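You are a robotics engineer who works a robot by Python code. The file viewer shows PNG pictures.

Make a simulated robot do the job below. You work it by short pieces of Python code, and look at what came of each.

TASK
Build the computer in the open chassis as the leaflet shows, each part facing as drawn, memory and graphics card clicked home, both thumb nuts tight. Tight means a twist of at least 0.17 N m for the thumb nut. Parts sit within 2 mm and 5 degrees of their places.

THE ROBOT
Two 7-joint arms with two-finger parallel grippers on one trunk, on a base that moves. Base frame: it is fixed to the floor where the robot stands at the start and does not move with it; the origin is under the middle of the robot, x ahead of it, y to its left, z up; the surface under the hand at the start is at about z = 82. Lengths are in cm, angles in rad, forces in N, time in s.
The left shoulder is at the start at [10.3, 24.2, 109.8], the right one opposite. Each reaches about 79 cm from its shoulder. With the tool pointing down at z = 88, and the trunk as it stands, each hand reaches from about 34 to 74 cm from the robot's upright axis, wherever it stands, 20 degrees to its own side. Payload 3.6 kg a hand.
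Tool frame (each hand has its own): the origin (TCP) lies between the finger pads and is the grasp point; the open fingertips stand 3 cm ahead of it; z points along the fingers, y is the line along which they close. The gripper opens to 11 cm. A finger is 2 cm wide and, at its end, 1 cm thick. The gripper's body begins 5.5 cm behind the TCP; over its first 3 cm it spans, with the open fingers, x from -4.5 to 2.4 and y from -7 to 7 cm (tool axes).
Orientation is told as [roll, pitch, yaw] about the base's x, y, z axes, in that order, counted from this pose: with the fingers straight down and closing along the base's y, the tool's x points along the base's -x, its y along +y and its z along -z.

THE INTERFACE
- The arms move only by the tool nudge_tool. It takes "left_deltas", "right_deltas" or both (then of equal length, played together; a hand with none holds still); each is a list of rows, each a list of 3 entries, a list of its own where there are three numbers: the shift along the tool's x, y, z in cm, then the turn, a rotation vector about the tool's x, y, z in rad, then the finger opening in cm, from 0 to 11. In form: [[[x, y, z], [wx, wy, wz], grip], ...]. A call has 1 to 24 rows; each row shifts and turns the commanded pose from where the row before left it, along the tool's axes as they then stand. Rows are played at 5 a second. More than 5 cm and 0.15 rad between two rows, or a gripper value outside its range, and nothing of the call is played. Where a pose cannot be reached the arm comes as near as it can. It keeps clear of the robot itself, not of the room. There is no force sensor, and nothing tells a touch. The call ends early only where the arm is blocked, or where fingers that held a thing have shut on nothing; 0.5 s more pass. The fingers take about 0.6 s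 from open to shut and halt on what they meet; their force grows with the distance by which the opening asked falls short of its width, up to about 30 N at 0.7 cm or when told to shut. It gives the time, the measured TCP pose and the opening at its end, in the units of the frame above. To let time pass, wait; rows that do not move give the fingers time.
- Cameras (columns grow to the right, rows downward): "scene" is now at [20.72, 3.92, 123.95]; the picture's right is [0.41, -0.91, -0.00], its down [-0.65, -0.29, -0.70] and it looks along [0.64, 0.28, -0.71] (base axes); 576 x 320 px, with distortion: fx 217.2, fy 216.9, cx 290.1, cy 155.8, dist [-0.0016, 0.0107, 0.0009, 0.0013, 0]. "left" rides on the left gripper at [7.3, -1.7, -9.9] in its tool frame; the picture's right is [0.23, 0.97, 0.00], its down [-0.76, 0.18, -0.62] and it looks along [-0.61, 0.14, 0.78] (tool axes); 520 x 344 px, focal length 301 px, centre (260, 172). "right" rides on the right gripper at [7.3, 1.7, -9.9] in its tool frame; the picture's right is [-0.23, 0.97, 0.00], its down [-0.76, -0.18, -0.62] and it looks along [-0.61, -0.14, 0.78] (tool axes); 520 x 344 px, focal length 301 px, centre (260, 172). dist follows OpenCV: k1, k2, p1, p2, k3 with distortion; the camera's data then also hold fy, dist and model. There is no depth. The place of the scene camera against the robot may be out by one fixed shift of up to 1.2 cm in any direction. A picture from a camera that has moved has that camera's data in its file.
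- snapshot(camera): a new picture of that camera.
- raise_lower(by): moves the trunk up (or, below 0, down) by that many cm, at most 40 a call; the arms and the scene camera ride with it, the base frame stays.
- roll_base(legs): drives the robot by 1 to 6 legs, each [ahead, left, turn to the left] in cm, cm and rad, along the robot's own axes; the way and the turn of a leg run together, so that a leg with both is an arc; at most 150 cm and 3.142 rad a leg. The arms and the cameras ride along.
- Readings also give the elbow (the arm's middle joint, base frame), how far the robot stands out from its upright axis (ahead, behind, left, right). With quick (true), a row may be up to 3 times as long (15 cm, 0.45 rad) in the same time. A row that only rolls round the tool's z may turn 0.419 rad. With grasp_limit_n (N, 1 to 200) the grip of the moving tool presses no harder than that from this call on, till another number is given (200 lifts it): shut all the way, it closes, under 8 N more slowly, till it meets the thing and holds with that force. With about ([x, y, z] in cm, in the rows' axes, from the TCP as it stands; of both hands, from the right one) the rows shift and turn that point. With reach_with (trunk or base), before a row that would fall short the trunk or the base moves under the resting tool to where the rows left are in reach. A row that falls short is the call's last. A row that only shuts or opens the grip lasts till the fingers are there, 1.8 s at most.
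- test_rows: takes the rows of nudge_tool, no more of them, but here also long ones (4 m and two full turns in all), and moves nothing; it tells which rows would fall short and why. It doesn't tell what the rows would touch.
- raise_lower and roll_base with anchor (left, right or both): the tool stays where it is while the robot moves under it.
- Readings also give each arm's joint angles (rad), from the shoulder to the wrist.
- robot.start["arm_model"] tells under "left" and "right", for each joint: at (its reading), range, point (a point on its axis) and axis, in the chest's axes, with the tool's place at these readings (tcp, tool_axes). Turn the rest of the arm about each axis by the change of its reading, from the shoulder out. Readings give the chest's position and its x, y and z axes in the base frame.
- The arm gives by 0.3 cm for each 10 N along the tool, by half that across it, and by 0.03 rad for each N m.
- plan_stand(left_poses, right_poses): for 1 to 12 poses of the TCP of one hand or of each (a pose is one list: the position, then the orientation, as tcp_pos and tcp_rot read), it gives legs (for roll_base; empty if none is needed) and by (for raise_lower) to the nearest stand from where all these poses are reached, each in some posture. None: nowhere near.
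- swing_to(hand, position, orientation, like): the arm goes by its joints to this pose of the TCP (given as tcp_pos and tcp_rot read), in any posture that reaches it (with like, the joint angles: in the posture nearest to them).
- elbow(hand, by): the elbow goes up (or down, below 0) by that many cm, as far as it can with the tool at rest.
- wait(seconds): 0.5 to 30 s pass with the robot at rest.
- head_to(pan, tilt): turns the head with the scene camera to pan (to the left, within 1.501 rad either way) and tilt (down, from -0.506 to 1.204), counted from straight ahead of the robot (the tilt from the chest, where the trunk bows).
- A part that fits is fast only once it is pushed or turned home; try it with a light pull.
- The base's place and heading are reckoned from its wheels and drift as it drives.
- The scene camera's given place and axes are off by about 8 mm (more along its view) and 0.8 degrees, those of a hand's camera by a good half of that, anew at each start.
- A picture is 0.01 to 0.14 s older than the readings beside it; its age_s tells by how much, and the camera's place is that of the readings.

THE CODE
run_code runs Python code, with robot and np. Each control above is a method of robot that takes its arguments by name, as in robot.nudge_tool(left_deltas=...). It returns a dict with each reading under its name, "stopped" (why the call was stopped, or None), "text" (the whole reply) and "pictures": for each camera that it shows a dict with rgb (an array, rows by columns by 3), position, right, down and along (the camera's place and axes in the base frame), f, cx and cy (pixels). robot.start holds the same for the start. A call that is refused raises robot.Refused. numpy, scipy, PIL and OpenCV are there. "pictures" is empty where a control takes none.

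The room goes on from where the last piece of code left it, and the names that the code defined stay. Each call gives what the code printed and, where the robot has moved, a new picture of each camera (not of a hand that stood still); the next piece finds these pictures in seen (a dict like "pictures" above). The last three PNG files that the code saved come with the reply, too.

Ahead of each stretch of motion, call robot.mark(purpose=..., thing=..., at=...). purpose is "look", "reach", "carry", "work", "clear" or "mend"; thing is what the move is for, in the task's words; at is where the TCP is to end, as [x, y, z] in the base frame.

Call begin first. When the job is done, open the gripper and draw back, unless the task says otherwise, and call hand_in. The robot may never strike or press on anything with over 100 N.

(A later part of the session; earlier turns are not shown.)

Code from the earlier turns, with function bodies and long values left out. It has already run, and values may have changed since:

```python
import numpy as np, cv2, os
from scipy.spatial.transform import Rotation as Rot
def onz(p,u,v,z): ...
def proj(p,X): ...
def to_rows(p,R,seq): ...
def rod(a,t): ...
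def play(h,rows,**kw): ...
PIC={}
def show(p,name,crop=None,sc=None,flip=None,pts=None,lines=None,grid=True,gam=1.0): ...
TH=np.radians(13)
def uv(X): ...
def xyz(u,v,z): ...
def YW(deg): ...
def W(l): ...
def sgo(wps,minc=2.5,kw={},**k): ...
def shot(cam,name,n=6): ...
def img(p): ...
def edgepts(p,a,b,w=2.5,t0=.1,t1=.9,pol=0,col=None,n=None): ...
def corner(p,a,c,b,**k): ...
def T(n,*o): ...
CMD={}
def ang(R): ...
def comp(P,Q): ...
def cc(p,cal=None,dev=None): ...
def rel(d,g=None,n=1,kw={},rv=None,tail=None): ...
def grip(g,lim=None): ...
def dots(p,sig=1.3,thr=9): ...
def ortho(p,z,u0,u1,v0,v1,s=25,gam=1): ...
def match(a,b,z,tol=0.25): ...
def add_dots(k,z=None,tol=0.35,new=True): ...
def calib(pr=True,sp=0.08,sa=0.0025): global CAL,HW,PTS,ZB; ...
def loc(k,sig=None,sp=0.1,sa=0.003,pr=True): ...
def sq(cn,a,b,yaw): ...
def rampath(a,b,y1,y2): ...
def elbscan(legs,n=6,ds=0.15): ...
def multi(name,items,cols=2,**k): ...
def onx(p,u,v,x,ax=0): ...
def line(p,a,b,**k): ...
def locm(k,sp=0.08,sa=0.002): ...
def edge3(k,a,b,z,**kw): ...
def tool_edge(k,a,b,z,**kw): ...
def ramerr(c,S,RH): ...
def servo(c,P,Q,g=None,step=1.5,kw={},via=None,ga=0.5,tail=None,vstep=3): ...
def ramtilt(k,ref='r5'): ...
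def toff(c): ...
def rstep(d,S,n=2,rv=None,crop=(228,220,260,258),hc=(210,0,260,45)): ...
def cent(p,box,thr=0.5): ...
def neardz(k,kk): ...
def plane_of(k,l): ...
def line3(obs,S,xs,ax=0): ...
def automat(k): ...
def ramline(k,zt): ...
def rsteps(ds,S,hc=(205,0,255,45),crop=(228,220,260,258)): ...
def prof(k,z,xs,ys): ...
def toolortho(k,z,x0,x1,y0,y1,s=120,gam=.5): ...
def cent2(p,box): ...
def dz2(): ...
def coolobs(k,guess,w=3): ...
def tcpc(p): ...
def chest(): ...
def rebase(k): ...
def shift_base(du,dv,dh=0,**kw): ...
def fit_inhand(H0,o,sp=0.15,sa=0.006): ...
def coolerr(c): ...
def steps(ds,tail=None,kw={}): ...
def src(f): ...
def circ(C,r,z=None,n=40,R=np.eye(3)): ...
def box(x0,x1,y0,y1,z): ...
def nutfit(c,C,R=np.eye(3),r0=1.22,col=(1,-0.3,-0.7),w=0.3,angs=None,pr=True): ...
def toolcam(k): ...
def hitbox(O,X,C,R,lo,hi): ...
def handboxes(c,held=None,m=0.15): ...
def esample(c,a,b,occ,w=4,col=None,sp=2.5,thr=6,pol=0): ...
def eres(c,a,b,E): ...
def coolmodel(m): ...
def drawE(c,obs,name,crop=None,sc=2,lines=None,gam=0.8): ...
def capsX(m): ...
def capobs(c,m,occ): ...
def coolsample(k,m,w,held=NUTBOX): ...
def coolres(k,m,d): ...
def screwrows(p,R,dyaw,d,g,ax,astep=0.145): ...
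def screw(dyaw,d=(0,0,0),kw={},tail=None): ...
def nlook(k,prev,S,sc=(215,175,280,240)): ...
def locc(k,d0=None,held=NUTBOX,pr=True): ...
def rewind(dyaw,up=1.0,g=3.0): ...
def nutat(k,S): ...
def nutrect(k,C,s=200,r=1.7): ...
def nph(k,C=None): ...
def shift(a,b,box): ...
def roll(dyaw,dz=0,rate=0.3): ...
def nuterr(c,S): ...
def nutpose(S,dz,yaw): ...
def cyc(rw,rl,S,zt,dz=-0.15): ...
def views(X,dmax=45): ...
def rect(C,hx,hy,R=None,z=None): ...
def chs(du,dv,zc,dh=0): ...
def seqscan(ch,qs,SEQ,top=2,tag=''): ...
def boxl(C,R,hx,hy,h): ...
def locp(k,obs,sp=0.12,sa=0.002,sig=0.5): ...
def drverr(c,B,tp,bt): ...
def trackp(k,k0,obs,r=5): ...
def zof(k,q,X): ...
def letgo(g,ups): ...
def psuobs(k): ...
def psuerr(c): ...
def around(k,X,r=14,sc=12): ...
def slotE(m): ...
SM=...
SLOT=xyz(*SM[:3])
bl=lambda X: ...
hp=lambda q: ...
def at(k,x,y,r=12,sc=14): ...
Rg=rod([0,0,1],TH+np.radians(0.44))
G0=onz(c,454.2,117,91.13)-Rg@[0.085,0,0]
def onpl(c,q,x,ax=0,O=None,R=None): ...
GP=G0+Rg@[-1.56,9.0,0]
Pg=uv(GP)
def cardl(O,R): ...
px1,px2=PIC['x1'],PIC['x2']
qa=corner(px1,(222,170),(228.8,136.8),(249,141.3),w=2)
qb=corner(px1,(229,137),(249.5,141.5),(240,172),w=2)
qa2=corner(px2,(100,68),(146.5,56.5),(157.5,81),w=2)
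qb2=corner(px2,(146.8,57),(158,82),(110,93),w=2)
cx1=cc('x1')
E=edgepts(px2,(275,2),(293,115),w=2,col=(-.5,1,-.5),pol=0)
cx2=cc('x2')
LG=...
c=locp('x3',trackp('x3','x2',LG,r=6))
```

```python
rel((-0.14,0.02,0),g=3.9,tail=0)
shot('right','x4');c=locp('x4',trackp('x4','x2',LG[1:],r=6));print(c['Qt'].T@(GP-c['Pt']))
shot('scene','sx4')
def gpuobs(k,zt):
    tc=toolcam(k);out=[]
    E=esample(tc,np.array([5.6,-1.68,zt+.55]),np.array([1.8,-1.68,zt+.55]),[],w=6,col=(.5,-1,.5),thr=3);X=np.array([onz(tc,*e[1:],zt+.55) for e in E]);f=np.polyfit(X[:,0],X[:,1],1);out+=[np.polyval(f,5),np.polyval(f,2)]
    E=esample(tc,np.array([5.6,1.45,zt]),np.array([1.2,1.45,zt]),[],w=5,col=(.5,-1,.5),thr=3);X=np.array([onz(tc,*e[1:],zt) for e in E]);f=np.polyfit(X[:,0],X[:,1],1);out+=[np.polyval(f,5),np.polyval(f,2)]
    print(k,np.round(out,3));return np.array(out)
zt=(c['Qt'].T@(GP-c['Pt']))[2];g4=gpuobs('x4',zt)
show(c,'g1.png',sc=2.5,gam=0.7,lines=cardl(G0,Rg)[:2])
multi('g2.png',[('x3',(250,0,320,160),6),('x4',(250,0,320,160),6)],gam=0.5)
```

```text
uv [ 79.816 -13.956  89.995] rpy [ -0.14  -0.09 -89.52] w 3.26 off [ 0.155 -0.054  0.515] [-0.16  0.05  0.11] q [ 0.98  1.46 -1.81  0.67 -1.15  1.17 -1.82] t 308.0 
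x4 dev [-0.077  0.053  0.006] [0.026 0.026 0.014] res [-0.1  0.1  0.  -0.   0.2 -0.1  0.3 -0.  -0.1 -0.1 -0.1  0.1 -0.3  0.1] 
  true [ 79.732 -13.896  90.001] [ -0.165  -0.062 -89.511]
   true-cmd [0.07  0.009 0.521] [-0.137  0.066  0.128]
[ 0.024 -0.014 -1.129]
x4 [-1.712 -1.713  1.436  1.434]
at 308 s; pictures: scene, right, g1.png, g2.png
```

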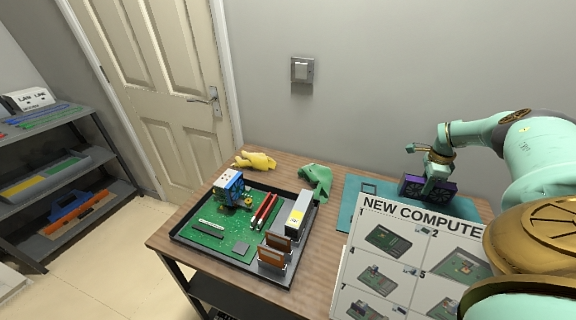

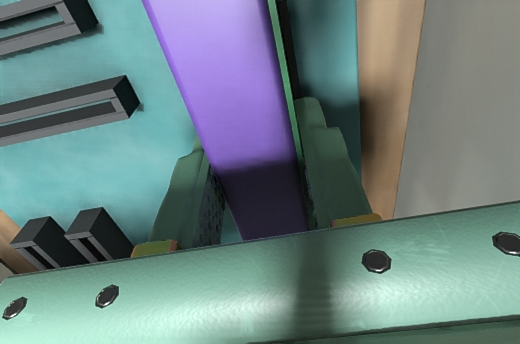

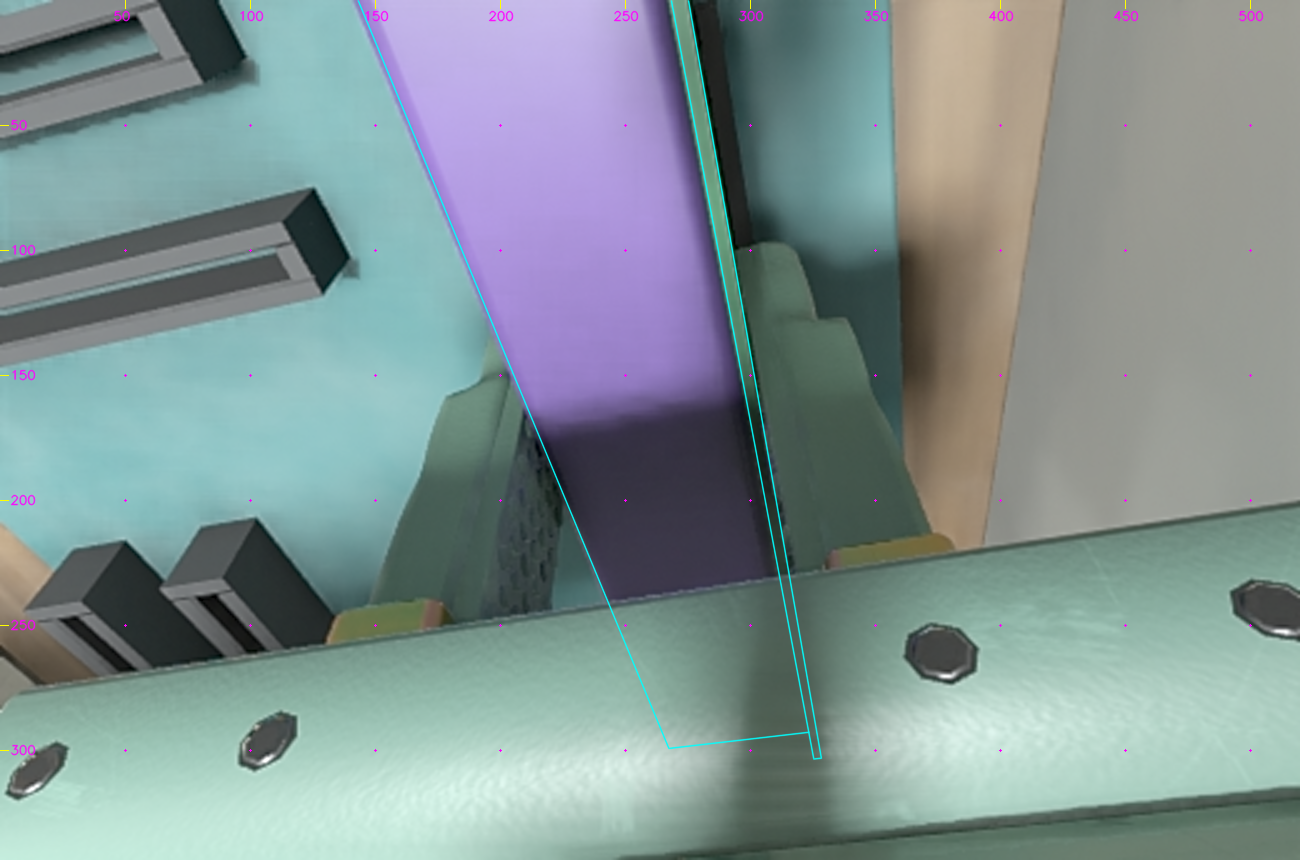

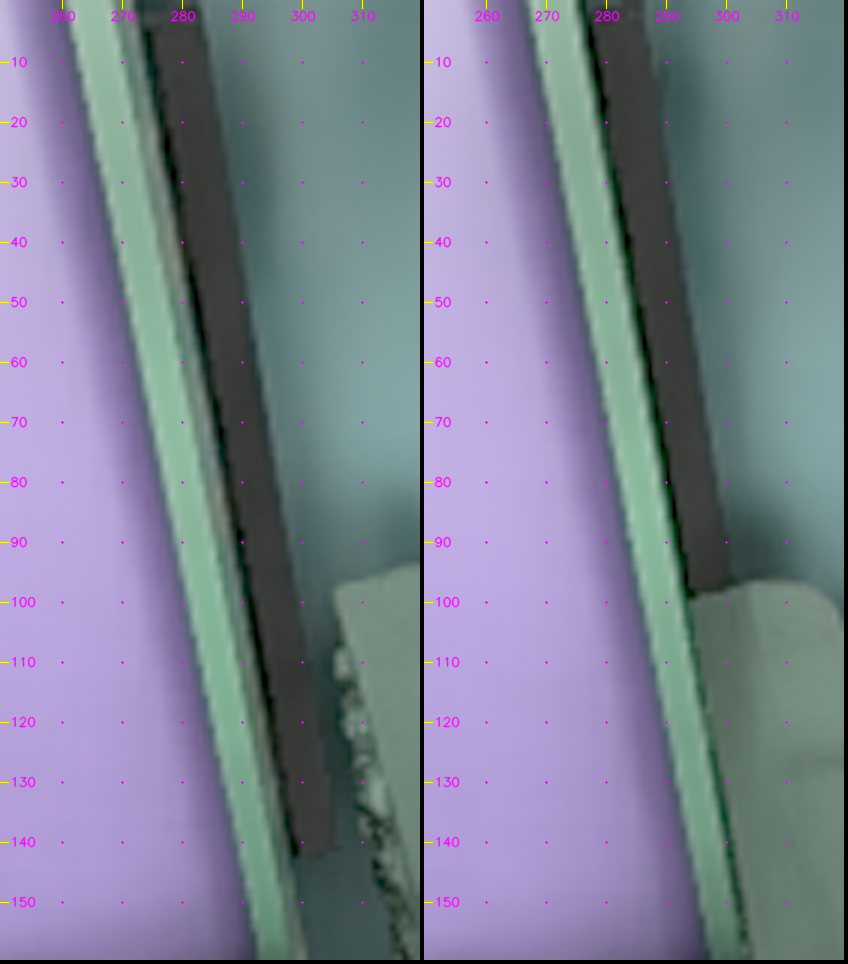

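```python
c3=cc('x3');print('holder ends',[Rg.T@(onz(c3,*q,83.15)-G0) for q in[(279,1.5),(302,142)]],'inner edge in tool',[onz(toolcam('x4'),*q,6.85) for q in[(279.3,10),(287.3,60)]])
Rgh=c['Qt'].T@Rg;print(np.round(Rgh,4))
TAB=c['Qt'].T@(G0+Rg@[0,9.0,-8.5]-c['Pt']);print(TAB)
robot.mark(purpose='carry',thing='graphics card',at=[float(x) for x in xyz(43.72,48.88,91.1)])
P_=uv(CMD['right'][0])
sgo(W([(P_[0],P_[1],91.5,270.4,None,1.3),(P_[0]-.3,P_[1],96,270.4,None,2.5),(70,5,104,270),(43.72,48.88,104,267.2),(43.72,48.88,97,267.2,None,2.8),(43.72,48.88,92.9,267.2,None,1.5)]),step=3.8,blend=3.5)
shot('right','x5');c=loc('x5');toff(c);g5=gpuobs('x5',zt);print(g5-g4)
Rsl=rod([0,0,1],TH+np.radians(SM[3]))
def gpuerr(c):
    b=c['Pt']+c['Qt']@TAB;R=c['Qt']@Rgh;e=Rsl.T@(b-SLOT);print('  tab err',e,'rot',np.degrees(Rot.from_matrix(Rsl.T@R).as_rotvec()));return e
gpuerr(c)
SLr=rect(SLOT,.396,4.625,Rsl)
show(c,'g1.png',sc=2.5,lines=[SLr]);shot('scene','sx5');show(PIC['sx5'],'g2.png',(160,160,260,260),8)
```

```text
holder ends [array([ 0.404, 13.186, -7.98 ]), array([ 0.363,  5.078, -7.98 ])] inner edge in tool [array([3.868, 1.808, 6.85 ]), array([1.433, 1.778, 6.85 ])]
[[-0.001  1.    -0.001]
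 [ 1.     0.001 -0.003]
 [-0.003 -0.001 -1.   ]]
[0.032 1.57  7.367]
rows 28 clear 7.9 lim 0.42 err 0.00 dq 0.18 q [ 1.291  0.223 -1.343  0.778 -2.44   1.707 -0.418] elb [ 42.517  20.44  117.153]
uv [43.796 48.749 93.3  ] rpy [  0.17  -0.04 -92.87] w 3.26 off [ 0.076 -0.131  0.4  ] [-0.05 -0.17 -0.07] q [ 1.32  0.25 -1.42  0.82 -2.36  1.68 -0.37] t 314.5 
x5 matched 13 of 13
  dev [-0.062  0.022 -0.023] [ 0.025  0.096 -0.028] rms px 0.1
  true [43.708 48.778 93.277] [  0.077  -0.023 -92.899]
   true-cmd [-0.007 -0.102  0.377] [-0.023 -0.077 -0.099]
x5 [-1.71  -1.701  1.428  1.439]
[ 0.002  0.011 -0.008  0.005]
  tab err [ 0.038 -0.08   1.647] rot [ 0.039 -0.242 -0.142]
at 314 s; pictures: scene, right, g1.png, g2.png
```

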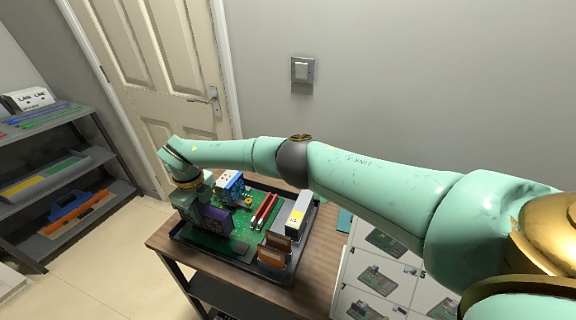

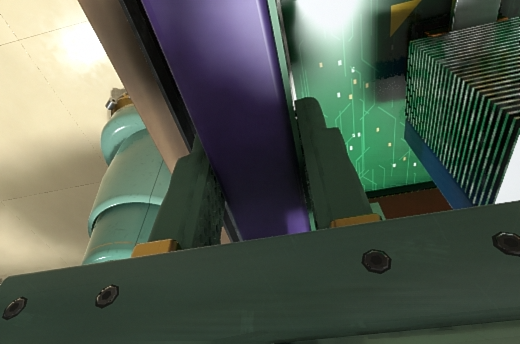

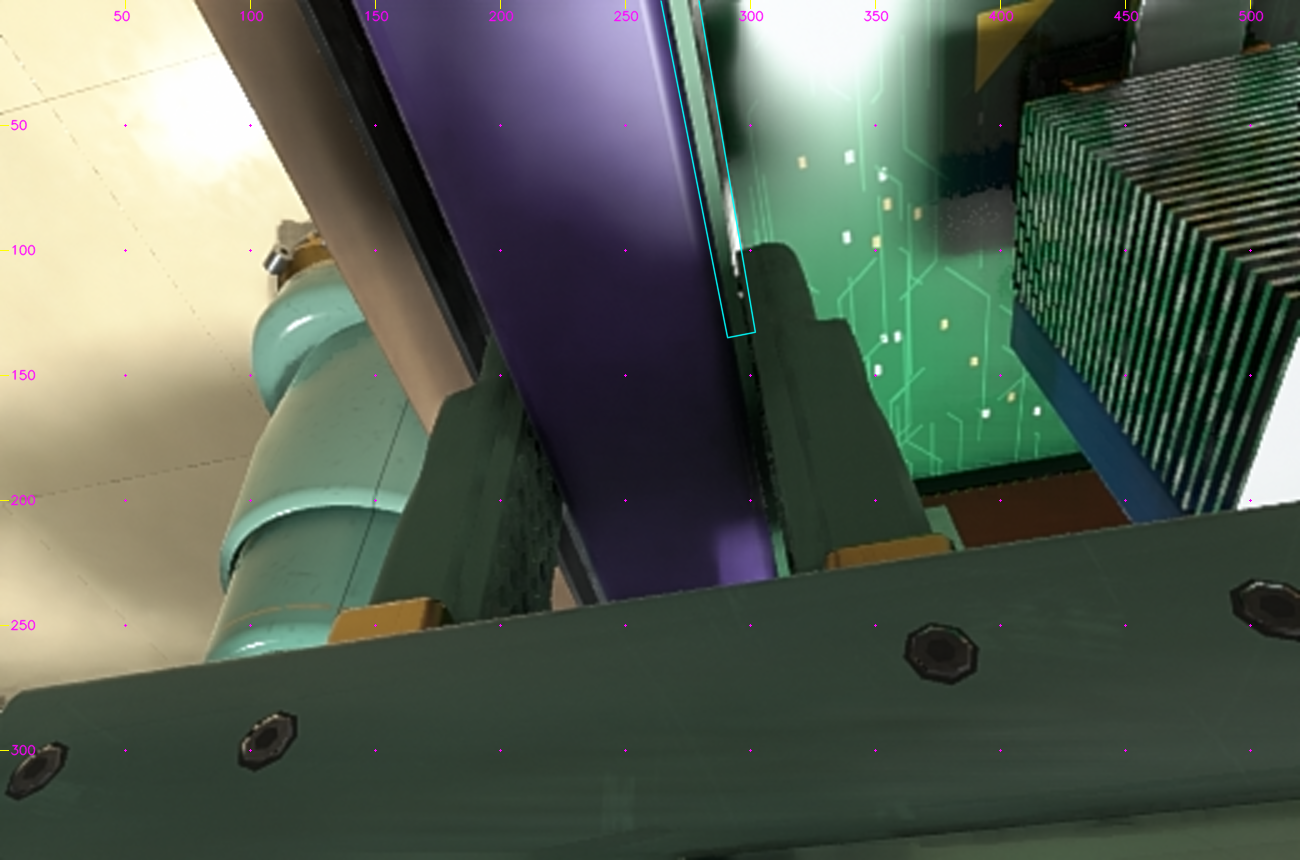

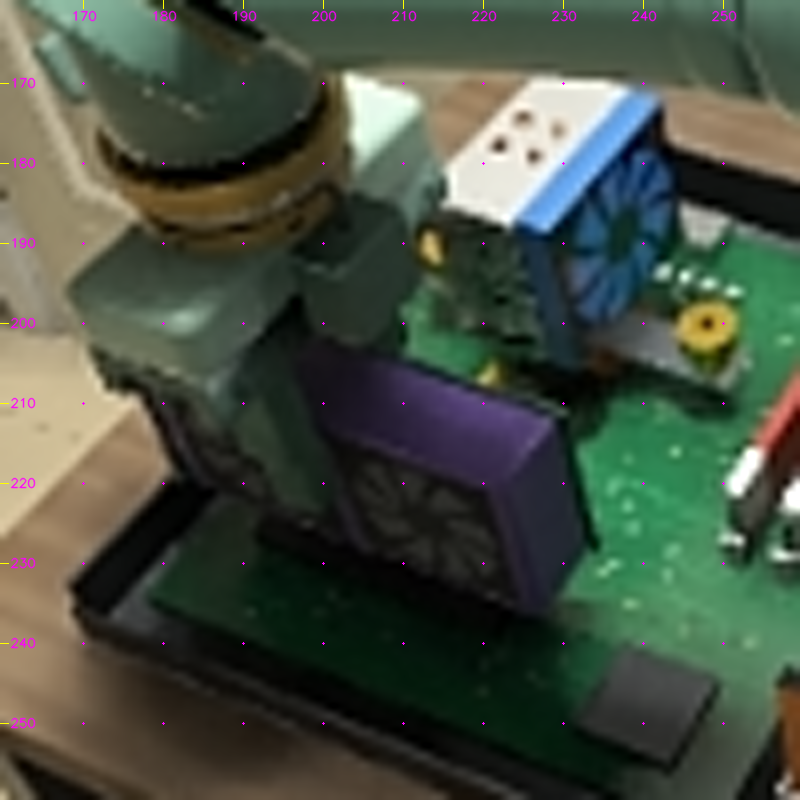

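```python
TAB=np.array([0.11,1.545,7.38])
e=gpuerr(c);d=uv(Rsl@e)
rel((-d[0],-d[1],-1.3),n=3,rv=(0,0,0.1))
shot('right','x6');c=loc('x6');toff(c);gpuobs('x6',zt);e=gpuerr(c)
show(c,'g1.png',(240,0,330,140),6,lines=[SLr])
```

```text
tab err [ 0.013 -0.003  1.633] rot [ 0.039 -0.242 -0.142]
uv [43.851 48.798 91.654] rpy [  0.13  -0.22 -92.99] w 3.26 off [ 0.145 -0.085  0.054] [-0.22 -0.12 -0.29] q [ 1.3   0.22 -1.42  0.75 -2.35  1.64 -0.39] t 315.5 
x6 matched 13 of 13
  dev [-0.036  0.065  0.061] [0.035 0.021 0.051] rms px 0.11
  true [43.81  48.872 91.715] [  0.109  -0.183 -92.935]
   true-cmd [ 0.104 -0.006  0.115] [-0.183 -0.11  -0.235]
x6 [-1.71  -1.699  1.428  1.44 ]
  tab err [0.115 0.075 0.072] rot [-0.121 -0.274 -0.177]
at 315 s; pictures: scene, right, g1.png
```

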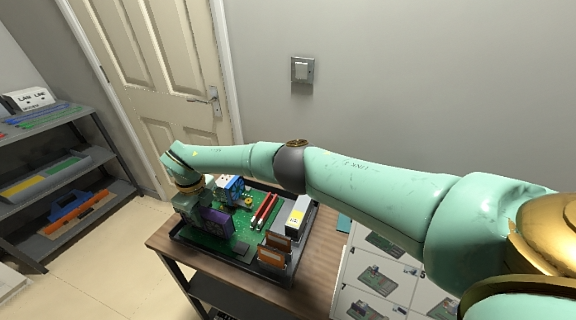

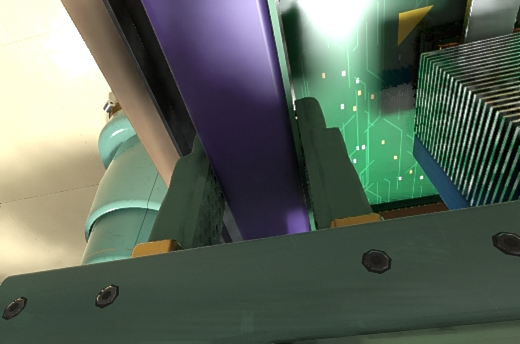

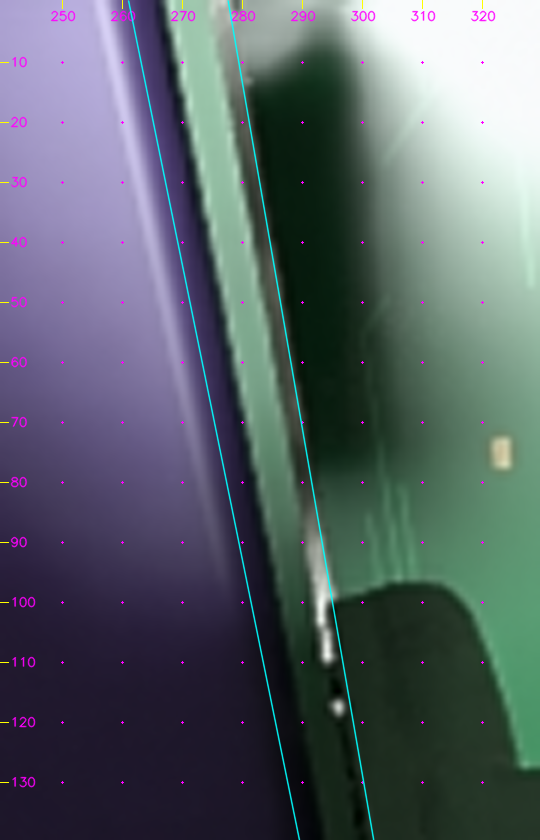

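```python
p,R=CMD['right'];Q=rod([0,0,1],np.radians(0.15))@R
seq=[(p+xyz(-0.11,-0.05,0),Q,0),(p+xyz(-0.11,-0.05,-0.25),Q,0)];CMD['right']=seq[-1][:2];play('right',to_rows(p,R,seq))
def glook(k):
    shot('right',k);c=loc(k);toff(c);gpuobs(k,zt);e=gpuerr(c);shot('scene','s'+k)
    multi('g1.png',[(k,(240,0,330,140),5),(PIC['s'+k],(165,180,255,260),9)],gam=0.7);return c,e
c,e=glook('x7')
```

```text
uv [43.729 48.728 91.566] rpy [  0.14  -0.08 -92.9 ] w 3.26 off [ 0.132 -0.106  0.216] [-0.08 -0.13 -0.35] q [ 1.3   0.22 -1.42  0.76 -2.35  1.64 -0.39] t 316.1 
x7 matched 13 of 13
  dev [ 0.006  0.046 -0.047] [0.098 0.023 0.006] rms px 0.1
  true [43.729 48.799 91.518] [  0.107   0.022 -92.897]
   true-cmd [ 0.134 -0.027  0.168] [ 0.022 -0.107 -0.347]
x7 [-1.71  -1.698  1.428  1.439]
  tab err [ 0.037  0.025 -0.124] rot [ 0.084 -0.272 -0.14 ]
at 316 s; pictures: scene, g1.png
```

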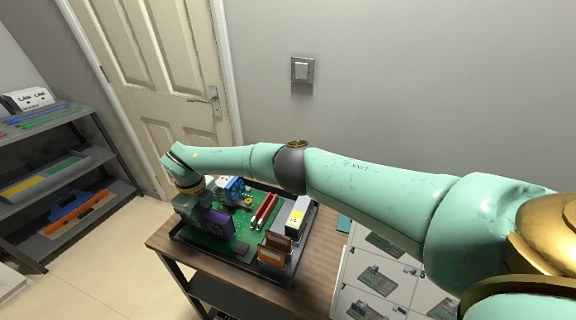

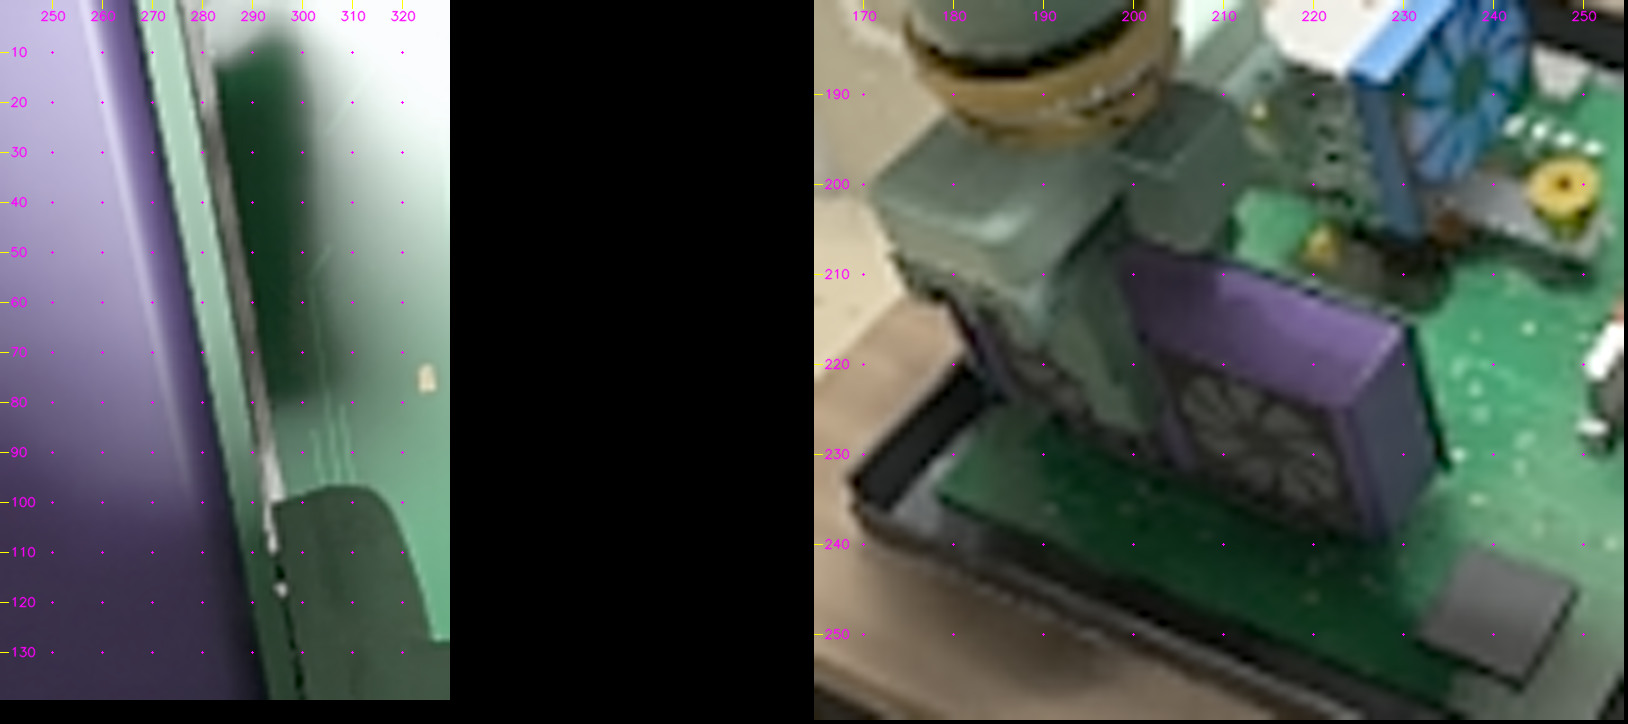

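```python
steps([(-0.03,0,-0.25),(-0.04,0,-0.55)])
c,e=glook('x8')
```

```text
uv [43.618 48.754 91.465] rpy [  0.4    0.34 -93.19] w 3.26 off [ 0.062 -0.079  0.665] [ 0.32 -0.42 -0.64] q [ 1.29  0.22 -1.42  0.76 -2.36  1.63 -0.38] t 316.7 
x8 matched 13 of 14
  dev [ 0.047 -0.012 -0.022] [ 0.025 -0.023  0.133] rms px 0.09
  true [43.671 48.749 91.443] [  0.425   0.368 -93.053]
   true-cmd [ 0.119 -0.078  0.643] [ 0.369 -0.424 -0.504]
x8 [-1.71  -1.701  1.427  1.439]
  tab err [ 0.023  0.013 -0.191] rot [ 0.429 -0.59  -0.297]
at 317 s; pictures: scene, g1.png
```

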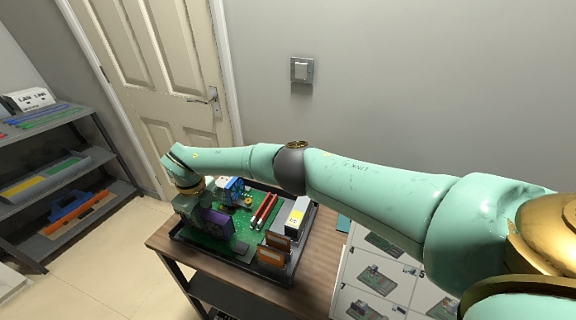

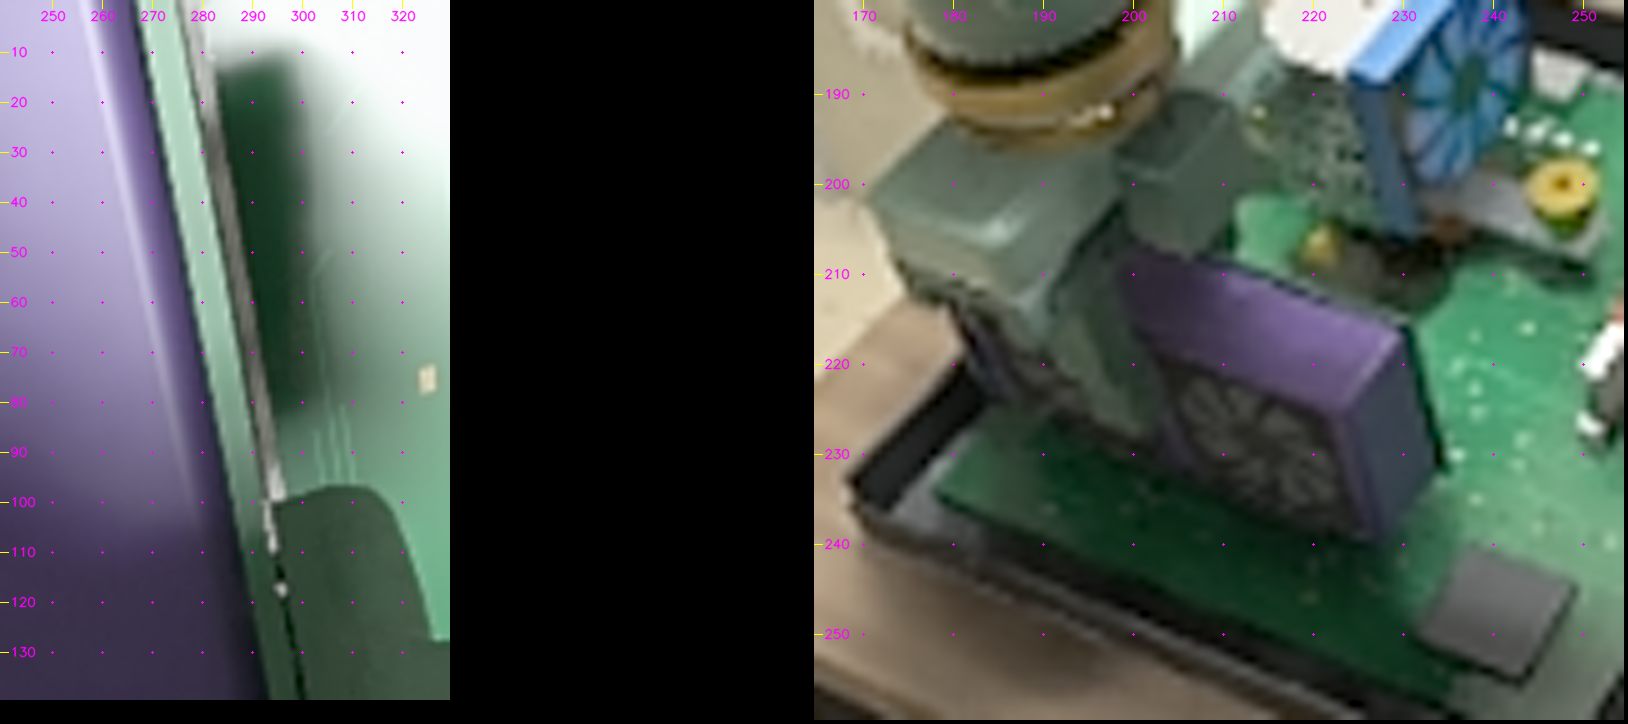

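```python
for k in['r6','r7','r8','r9','r10','r11','r12','r13','q6','q7','r14','r15','r16','r17','r18','r19','r20','r21','r22']:
    c_=cc(k);print(k,np.round(uv(c_['Pt']),3),np.round(ang(c_['Qt']),2))
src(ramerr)
for n in('SA','SB','S1','S2','RH','RH2','keyA'):
    if n in globals(): print(n,globals()[n])
print(uv(PTS['keyA']),uv(PTS['keyB']))
kq=[]
for k in('u8','t9','k4','k10','k6','u12'):
    c_=cc(k);q=proj(c_,SLOT+Rsl@[0,2.97,-0.1])[0];kq.append(at(k,q[0],q[1],8,22))
multi('g1.png',kq,cols=3,gam=1.5,lines=[(np.array([SLOT+Rsl@[x,2.97,z] for x in(-.1,.1)]),col) for z,col in((0,(255,0,0)),(-0.2,(0,0,255)))])
```

```text
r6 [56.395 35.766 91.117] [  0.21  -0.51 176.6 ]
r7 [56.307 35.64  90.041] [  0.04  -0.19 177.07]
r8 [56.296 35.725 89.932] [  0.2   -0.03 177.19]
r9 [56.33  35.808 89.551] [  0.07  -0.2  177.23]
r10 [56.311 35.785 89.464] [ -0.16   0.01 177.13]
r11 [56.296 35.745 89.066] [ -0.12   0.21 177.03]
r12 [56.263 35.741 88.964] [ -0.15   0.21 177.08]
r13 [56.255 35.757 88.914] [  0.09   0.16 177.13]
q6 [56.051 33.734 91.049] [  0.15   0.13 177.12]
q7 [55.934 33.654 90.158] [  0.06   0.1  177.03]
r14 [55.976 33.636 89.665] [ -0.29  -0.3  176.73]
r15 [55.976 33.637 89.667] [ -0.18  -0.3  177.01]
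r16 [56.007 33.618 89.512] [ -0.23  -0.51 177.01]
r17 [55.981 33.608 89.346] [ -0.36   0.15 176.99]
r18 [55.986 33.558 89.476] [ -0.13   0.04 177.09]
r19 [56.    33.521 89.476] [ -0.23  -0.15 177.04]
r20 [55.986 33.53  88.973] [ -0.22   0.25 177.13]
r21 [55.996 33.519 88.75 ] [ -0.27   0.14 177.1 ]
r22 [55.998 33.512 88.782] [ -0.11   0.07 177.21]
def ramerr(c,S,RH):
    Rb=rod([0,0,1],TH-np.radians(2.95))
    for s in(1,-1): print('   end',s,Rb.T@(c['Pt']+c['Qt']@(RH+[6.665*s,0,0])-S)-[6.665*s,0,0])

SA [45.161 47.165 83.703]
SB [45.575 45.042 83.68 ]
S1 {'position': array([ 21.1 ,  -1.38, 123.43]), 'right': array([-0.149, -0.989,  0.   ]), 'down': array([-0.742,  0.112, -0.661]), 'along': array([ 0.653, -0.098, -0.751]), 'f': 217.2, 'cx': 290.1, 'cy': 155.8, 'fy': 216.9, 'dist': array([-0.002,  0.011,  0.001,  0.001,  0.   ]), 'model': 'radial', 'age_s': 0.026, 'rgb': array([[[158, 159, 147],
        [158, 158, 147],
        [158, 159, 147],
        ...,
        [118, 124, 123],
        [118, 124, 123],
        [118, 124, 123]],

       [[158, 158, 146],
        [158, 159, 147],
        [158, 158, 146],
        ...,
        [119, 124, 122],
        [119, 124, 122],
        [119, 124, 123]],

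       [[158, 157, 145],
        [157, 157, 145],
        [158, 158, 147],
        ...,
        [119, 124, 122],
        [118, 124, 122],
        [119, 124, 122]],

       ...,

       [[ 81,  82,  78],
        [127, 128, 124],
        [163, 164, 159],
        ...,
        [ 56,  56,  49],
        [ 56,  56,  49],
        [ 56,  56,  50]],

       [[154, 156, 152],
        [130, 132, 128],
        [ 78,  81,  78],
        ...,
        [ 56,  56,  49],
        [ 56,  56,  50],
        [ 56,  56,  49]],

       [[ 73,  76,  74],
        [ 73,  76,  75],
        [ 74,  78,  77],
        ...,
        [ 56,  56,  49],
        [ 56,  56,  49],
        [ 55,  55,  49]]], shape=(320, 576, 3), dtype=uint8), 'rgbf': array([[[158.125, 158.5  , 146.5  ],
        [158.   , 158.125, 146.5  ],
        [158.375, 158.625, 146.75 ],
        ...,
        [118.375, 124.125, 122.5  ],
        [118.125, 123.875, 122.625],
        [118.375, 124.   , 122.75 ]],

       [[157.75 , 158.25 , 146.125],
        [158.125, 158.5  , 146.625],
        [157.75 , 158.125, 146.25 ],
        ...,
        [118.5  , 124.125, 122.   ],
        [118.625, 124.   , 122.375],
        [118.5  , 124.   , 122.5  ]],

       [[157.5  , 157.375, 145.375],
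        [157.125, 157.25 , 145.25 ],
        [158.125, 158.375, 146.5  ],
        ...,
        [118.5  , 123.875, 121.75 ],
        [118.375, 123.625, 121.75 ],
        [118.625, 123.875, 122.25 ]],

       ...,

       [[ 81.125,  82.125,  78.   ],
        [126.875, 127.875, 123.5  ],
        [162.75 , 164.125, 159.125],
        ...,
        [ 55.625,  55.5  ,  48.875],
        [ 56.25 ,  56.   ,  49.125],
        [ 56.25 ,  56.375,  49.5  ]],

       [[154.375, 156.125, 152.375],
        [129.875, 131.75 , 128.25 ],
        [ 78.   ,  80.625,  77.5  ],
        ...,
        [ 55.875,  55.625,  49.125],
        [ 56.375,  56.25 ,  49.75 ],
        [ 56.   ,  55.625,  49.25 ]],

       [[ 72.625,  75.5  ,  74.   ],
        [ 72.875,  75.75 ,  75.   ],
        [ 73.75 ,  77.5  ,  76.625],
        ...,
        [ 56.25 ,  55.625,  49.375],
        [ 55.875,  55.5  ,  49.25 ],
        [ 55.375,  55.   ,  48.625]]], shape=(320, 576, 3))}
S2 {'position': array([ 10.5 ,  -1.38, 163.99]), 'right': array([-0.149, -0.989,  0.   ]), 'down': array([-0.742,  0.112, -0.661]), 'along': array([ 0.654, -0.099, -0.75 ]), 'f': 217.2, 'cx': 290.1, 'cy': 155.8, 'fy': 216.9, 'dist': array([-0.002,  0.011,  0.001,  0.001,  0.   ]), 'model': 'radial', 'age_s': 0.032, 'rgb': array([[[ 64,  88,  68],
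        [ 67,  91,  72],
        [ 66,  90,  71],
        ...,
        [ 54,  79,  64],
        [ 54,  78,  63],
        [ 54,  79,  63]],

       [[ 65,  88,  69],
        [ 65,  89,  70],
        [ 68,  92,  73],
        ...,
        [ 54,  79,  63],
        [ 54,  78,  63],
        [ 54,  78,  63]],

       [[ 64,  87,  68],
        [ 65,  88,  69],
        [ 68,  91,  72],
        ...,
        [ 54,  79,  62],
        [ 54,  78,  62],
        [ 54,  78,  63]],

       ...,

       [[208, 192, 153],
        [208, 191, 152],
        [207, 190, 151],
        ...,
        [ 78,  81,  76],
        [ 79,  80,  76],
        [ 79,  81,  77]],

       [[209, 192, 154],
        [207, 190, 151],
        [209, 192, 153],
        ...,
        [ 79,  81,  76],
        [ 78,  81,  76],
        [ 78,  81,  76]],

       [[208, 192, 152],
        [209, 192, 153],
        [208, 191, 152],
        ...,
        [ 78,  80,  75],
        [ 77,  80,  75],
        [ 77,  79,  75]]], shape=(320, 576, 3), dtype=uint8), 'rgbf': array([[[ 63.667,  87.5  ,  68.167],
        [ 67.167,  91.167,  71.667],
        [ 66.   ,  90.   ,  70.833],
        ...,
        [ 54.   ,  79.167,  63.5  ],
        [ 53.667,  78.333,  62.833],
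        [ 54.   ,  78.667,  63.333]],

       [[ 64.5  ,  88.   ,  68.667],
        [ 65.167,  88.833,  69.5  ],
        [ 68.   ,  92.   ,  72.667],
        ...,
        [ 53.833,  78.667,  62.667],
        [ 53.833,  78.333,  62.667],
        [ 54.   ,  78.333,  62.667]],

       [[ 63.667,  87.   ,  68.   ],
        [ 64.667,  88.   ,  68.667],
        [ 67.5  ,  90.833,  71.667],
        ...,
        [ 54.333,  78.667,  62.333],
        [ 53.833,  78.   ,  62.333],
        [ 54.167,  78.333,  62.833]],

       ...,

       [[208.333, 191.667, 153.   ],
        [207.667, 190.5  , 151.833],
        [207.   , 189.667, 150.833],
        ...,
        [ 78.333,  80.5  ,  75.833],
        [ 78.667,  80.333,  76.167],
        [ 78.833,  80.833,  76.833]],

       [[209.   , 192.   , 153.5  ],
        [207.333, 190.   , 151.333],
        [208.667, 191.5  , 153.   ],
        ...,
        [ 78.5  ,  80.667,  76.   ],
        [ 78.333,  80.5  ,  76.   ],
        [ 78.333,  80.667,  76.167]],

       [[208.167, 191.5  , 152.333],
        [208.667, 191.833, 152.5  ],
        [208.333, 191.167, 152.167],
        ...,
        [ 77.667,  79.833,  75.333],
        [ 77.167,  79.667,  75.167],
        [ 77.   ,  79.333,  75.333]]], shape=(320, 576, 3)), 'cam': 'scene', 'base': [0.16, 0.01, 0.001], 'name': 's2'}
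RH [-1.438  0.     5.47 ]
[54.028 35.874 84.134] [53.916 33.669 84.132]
at 317 s; pictures: g1.png
```

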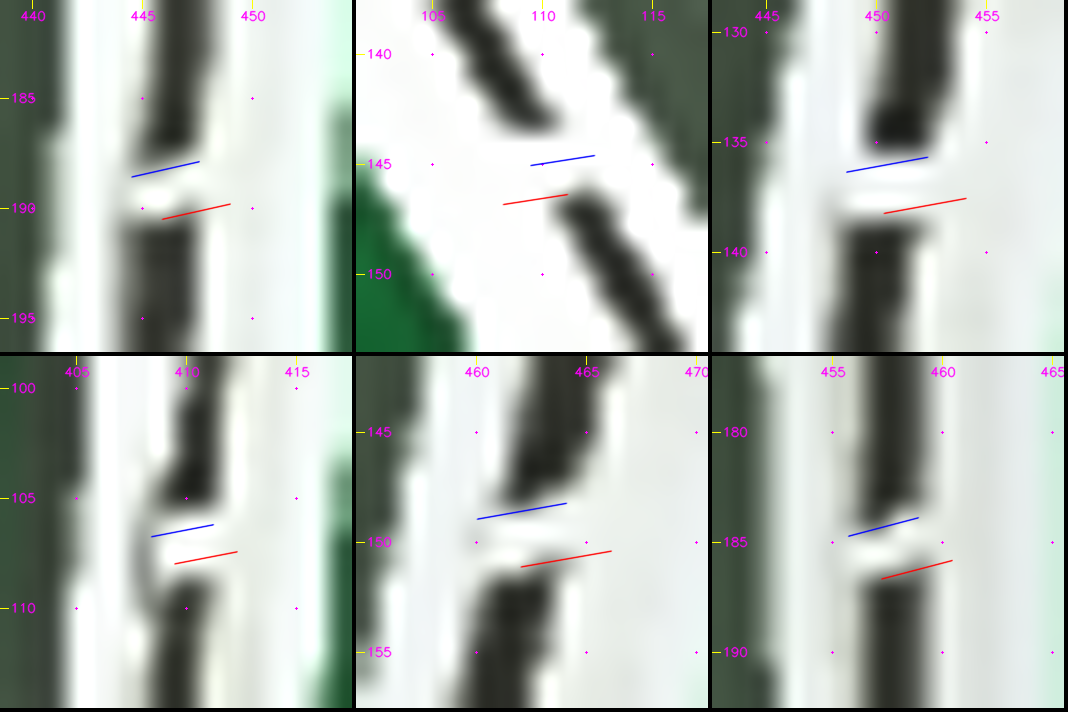

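```python
def enh(k,box,sc):
    x0,y0,x1,y1=box;p=dict(cc(k));im=p['rgbf'];w=im[max(y0,0):y1,x0:x1];lo,hi=np.percentile(w,1),np.percentile(w,75);p['rgbf']=np.clip((im-lo)/(hi-lo)*200,0,255);return (p,box,sc)
multi('g1.png',[enh('x3',(266,0,294,22),18),enh('x4',(266,0,294,22),18),enh('x3',(290,130,318,152),18),enh('x2',(288,94,316,116),18),enh('x1',(232,2,260,24),18),enh('x1',(326,32,354,54),18)],cols=3)
```

```text
at 317 s; pictures: g1.png
```

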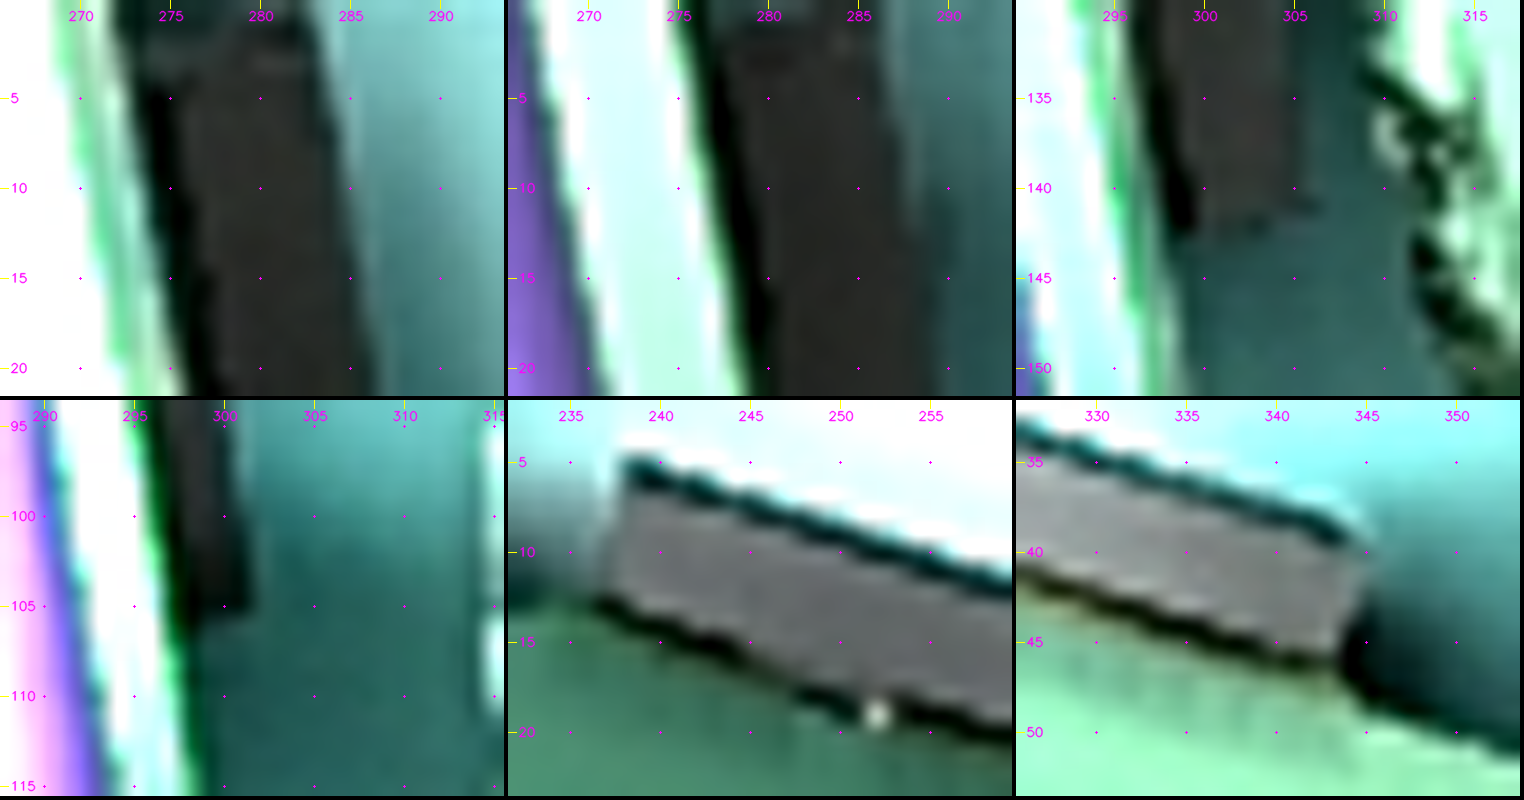

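```python
TAB=np.array([0.21,1.545,7.38])
p,R=CMD['right'];Q=rod([0,0,1],np.radians(0.15))@R
seq=[(p+xyz(-0.01,-0.07,0.4),Q,0),(p+xyz(-0.02,-0.16,0.4),Q,0),(p+xyz(-0.02,-0.16,0.0),Q,0)];CMD['right']=seq[-1][:2];play('right',to_rows(p,R,seq))
c,e=glook('x9')
```

```text
uv [43.769 48.74  91.221] rpy [  0.21  -0.13 -92.65] w 3.26 off [0.233 0.067 0.421] [-0.14 -0.2  -0.25] q [ 1.29  0.22 -1.42  0.76 -2.35  1.63 -0.39] t 317.7 
x9 matched 14 of 15
  dev [-0.061 -0.036 -0.015] [-0.002  0.11   0.004] rms px 0.1
  true [43.68  48.703 91.206] [  0.096  -0.14  -92.649]
   true-cmd [0.141 0.037 0.406] [-0.139 -0.097 -0.249]
x9 [-1.709 -1.7    1.429  1.44 ]
  tab err [-0.009  0.013 -0.438] rot [-0.077 -0.261  0.109]
at 318 s; pictures: scene, g1.png
```

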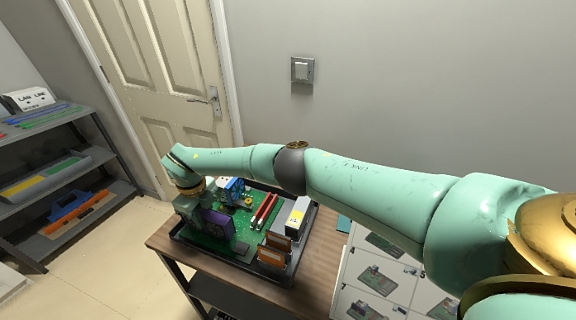

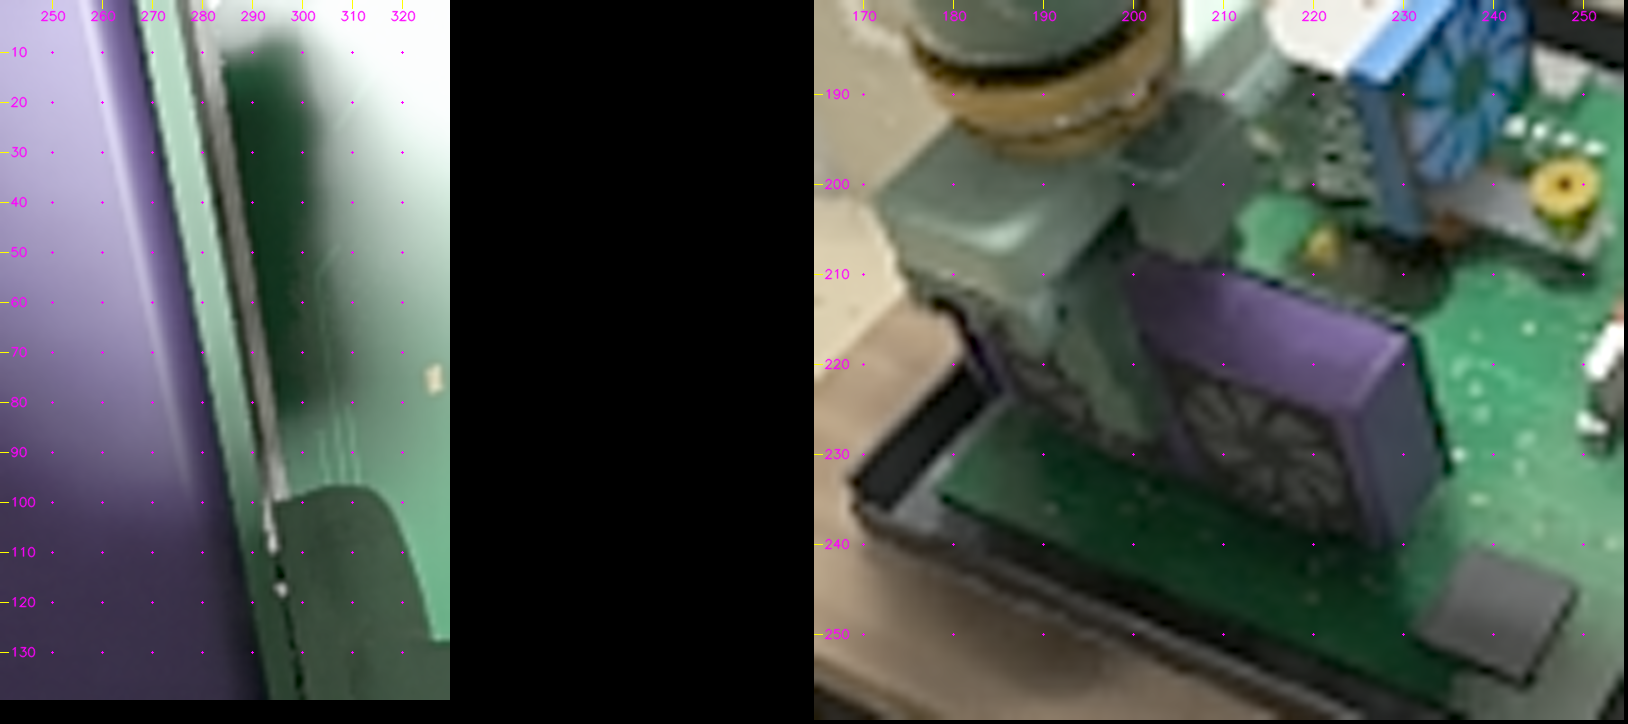

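```python
robot.mark(purpose='work',thing='graphics card',at=[float(x) for x in xyz(43.68,48.7,90.95)])
steps([(0.02,0,-0.3),(0.04,0,-0.65)])
c,e=glook('x10')
```

```text
uv [43.718 48.634 91.047] rpy [  0.07  -0.07 -92.59] w 3.26 off [ 0.142 -0.039  0.897] [-0.08 -0.07 -0.19] q [ 1.29  0.21 -1.42  0.73 -2.35  1.62 -0.4 ] t 318.3 
x10 matched 13 of 13
  dev [-0.028  0.06   0.016] [ 0.049  0.027 -0.011] rms px 0.12
  true [43.683 48.707 91.063] [  0.044  -0.024 -92.6  ]
   true-cmd [0.105 0.04  0.913] [-0.024 -0.044 -0.2  ]
x10 [-1.709 -1.699  1.43   1.442]
  tab err [-0.013  0.033 -0.582] rot [ 0.038 -0.209  0.157]
at 318 s; pictures: scene, g1.png
```

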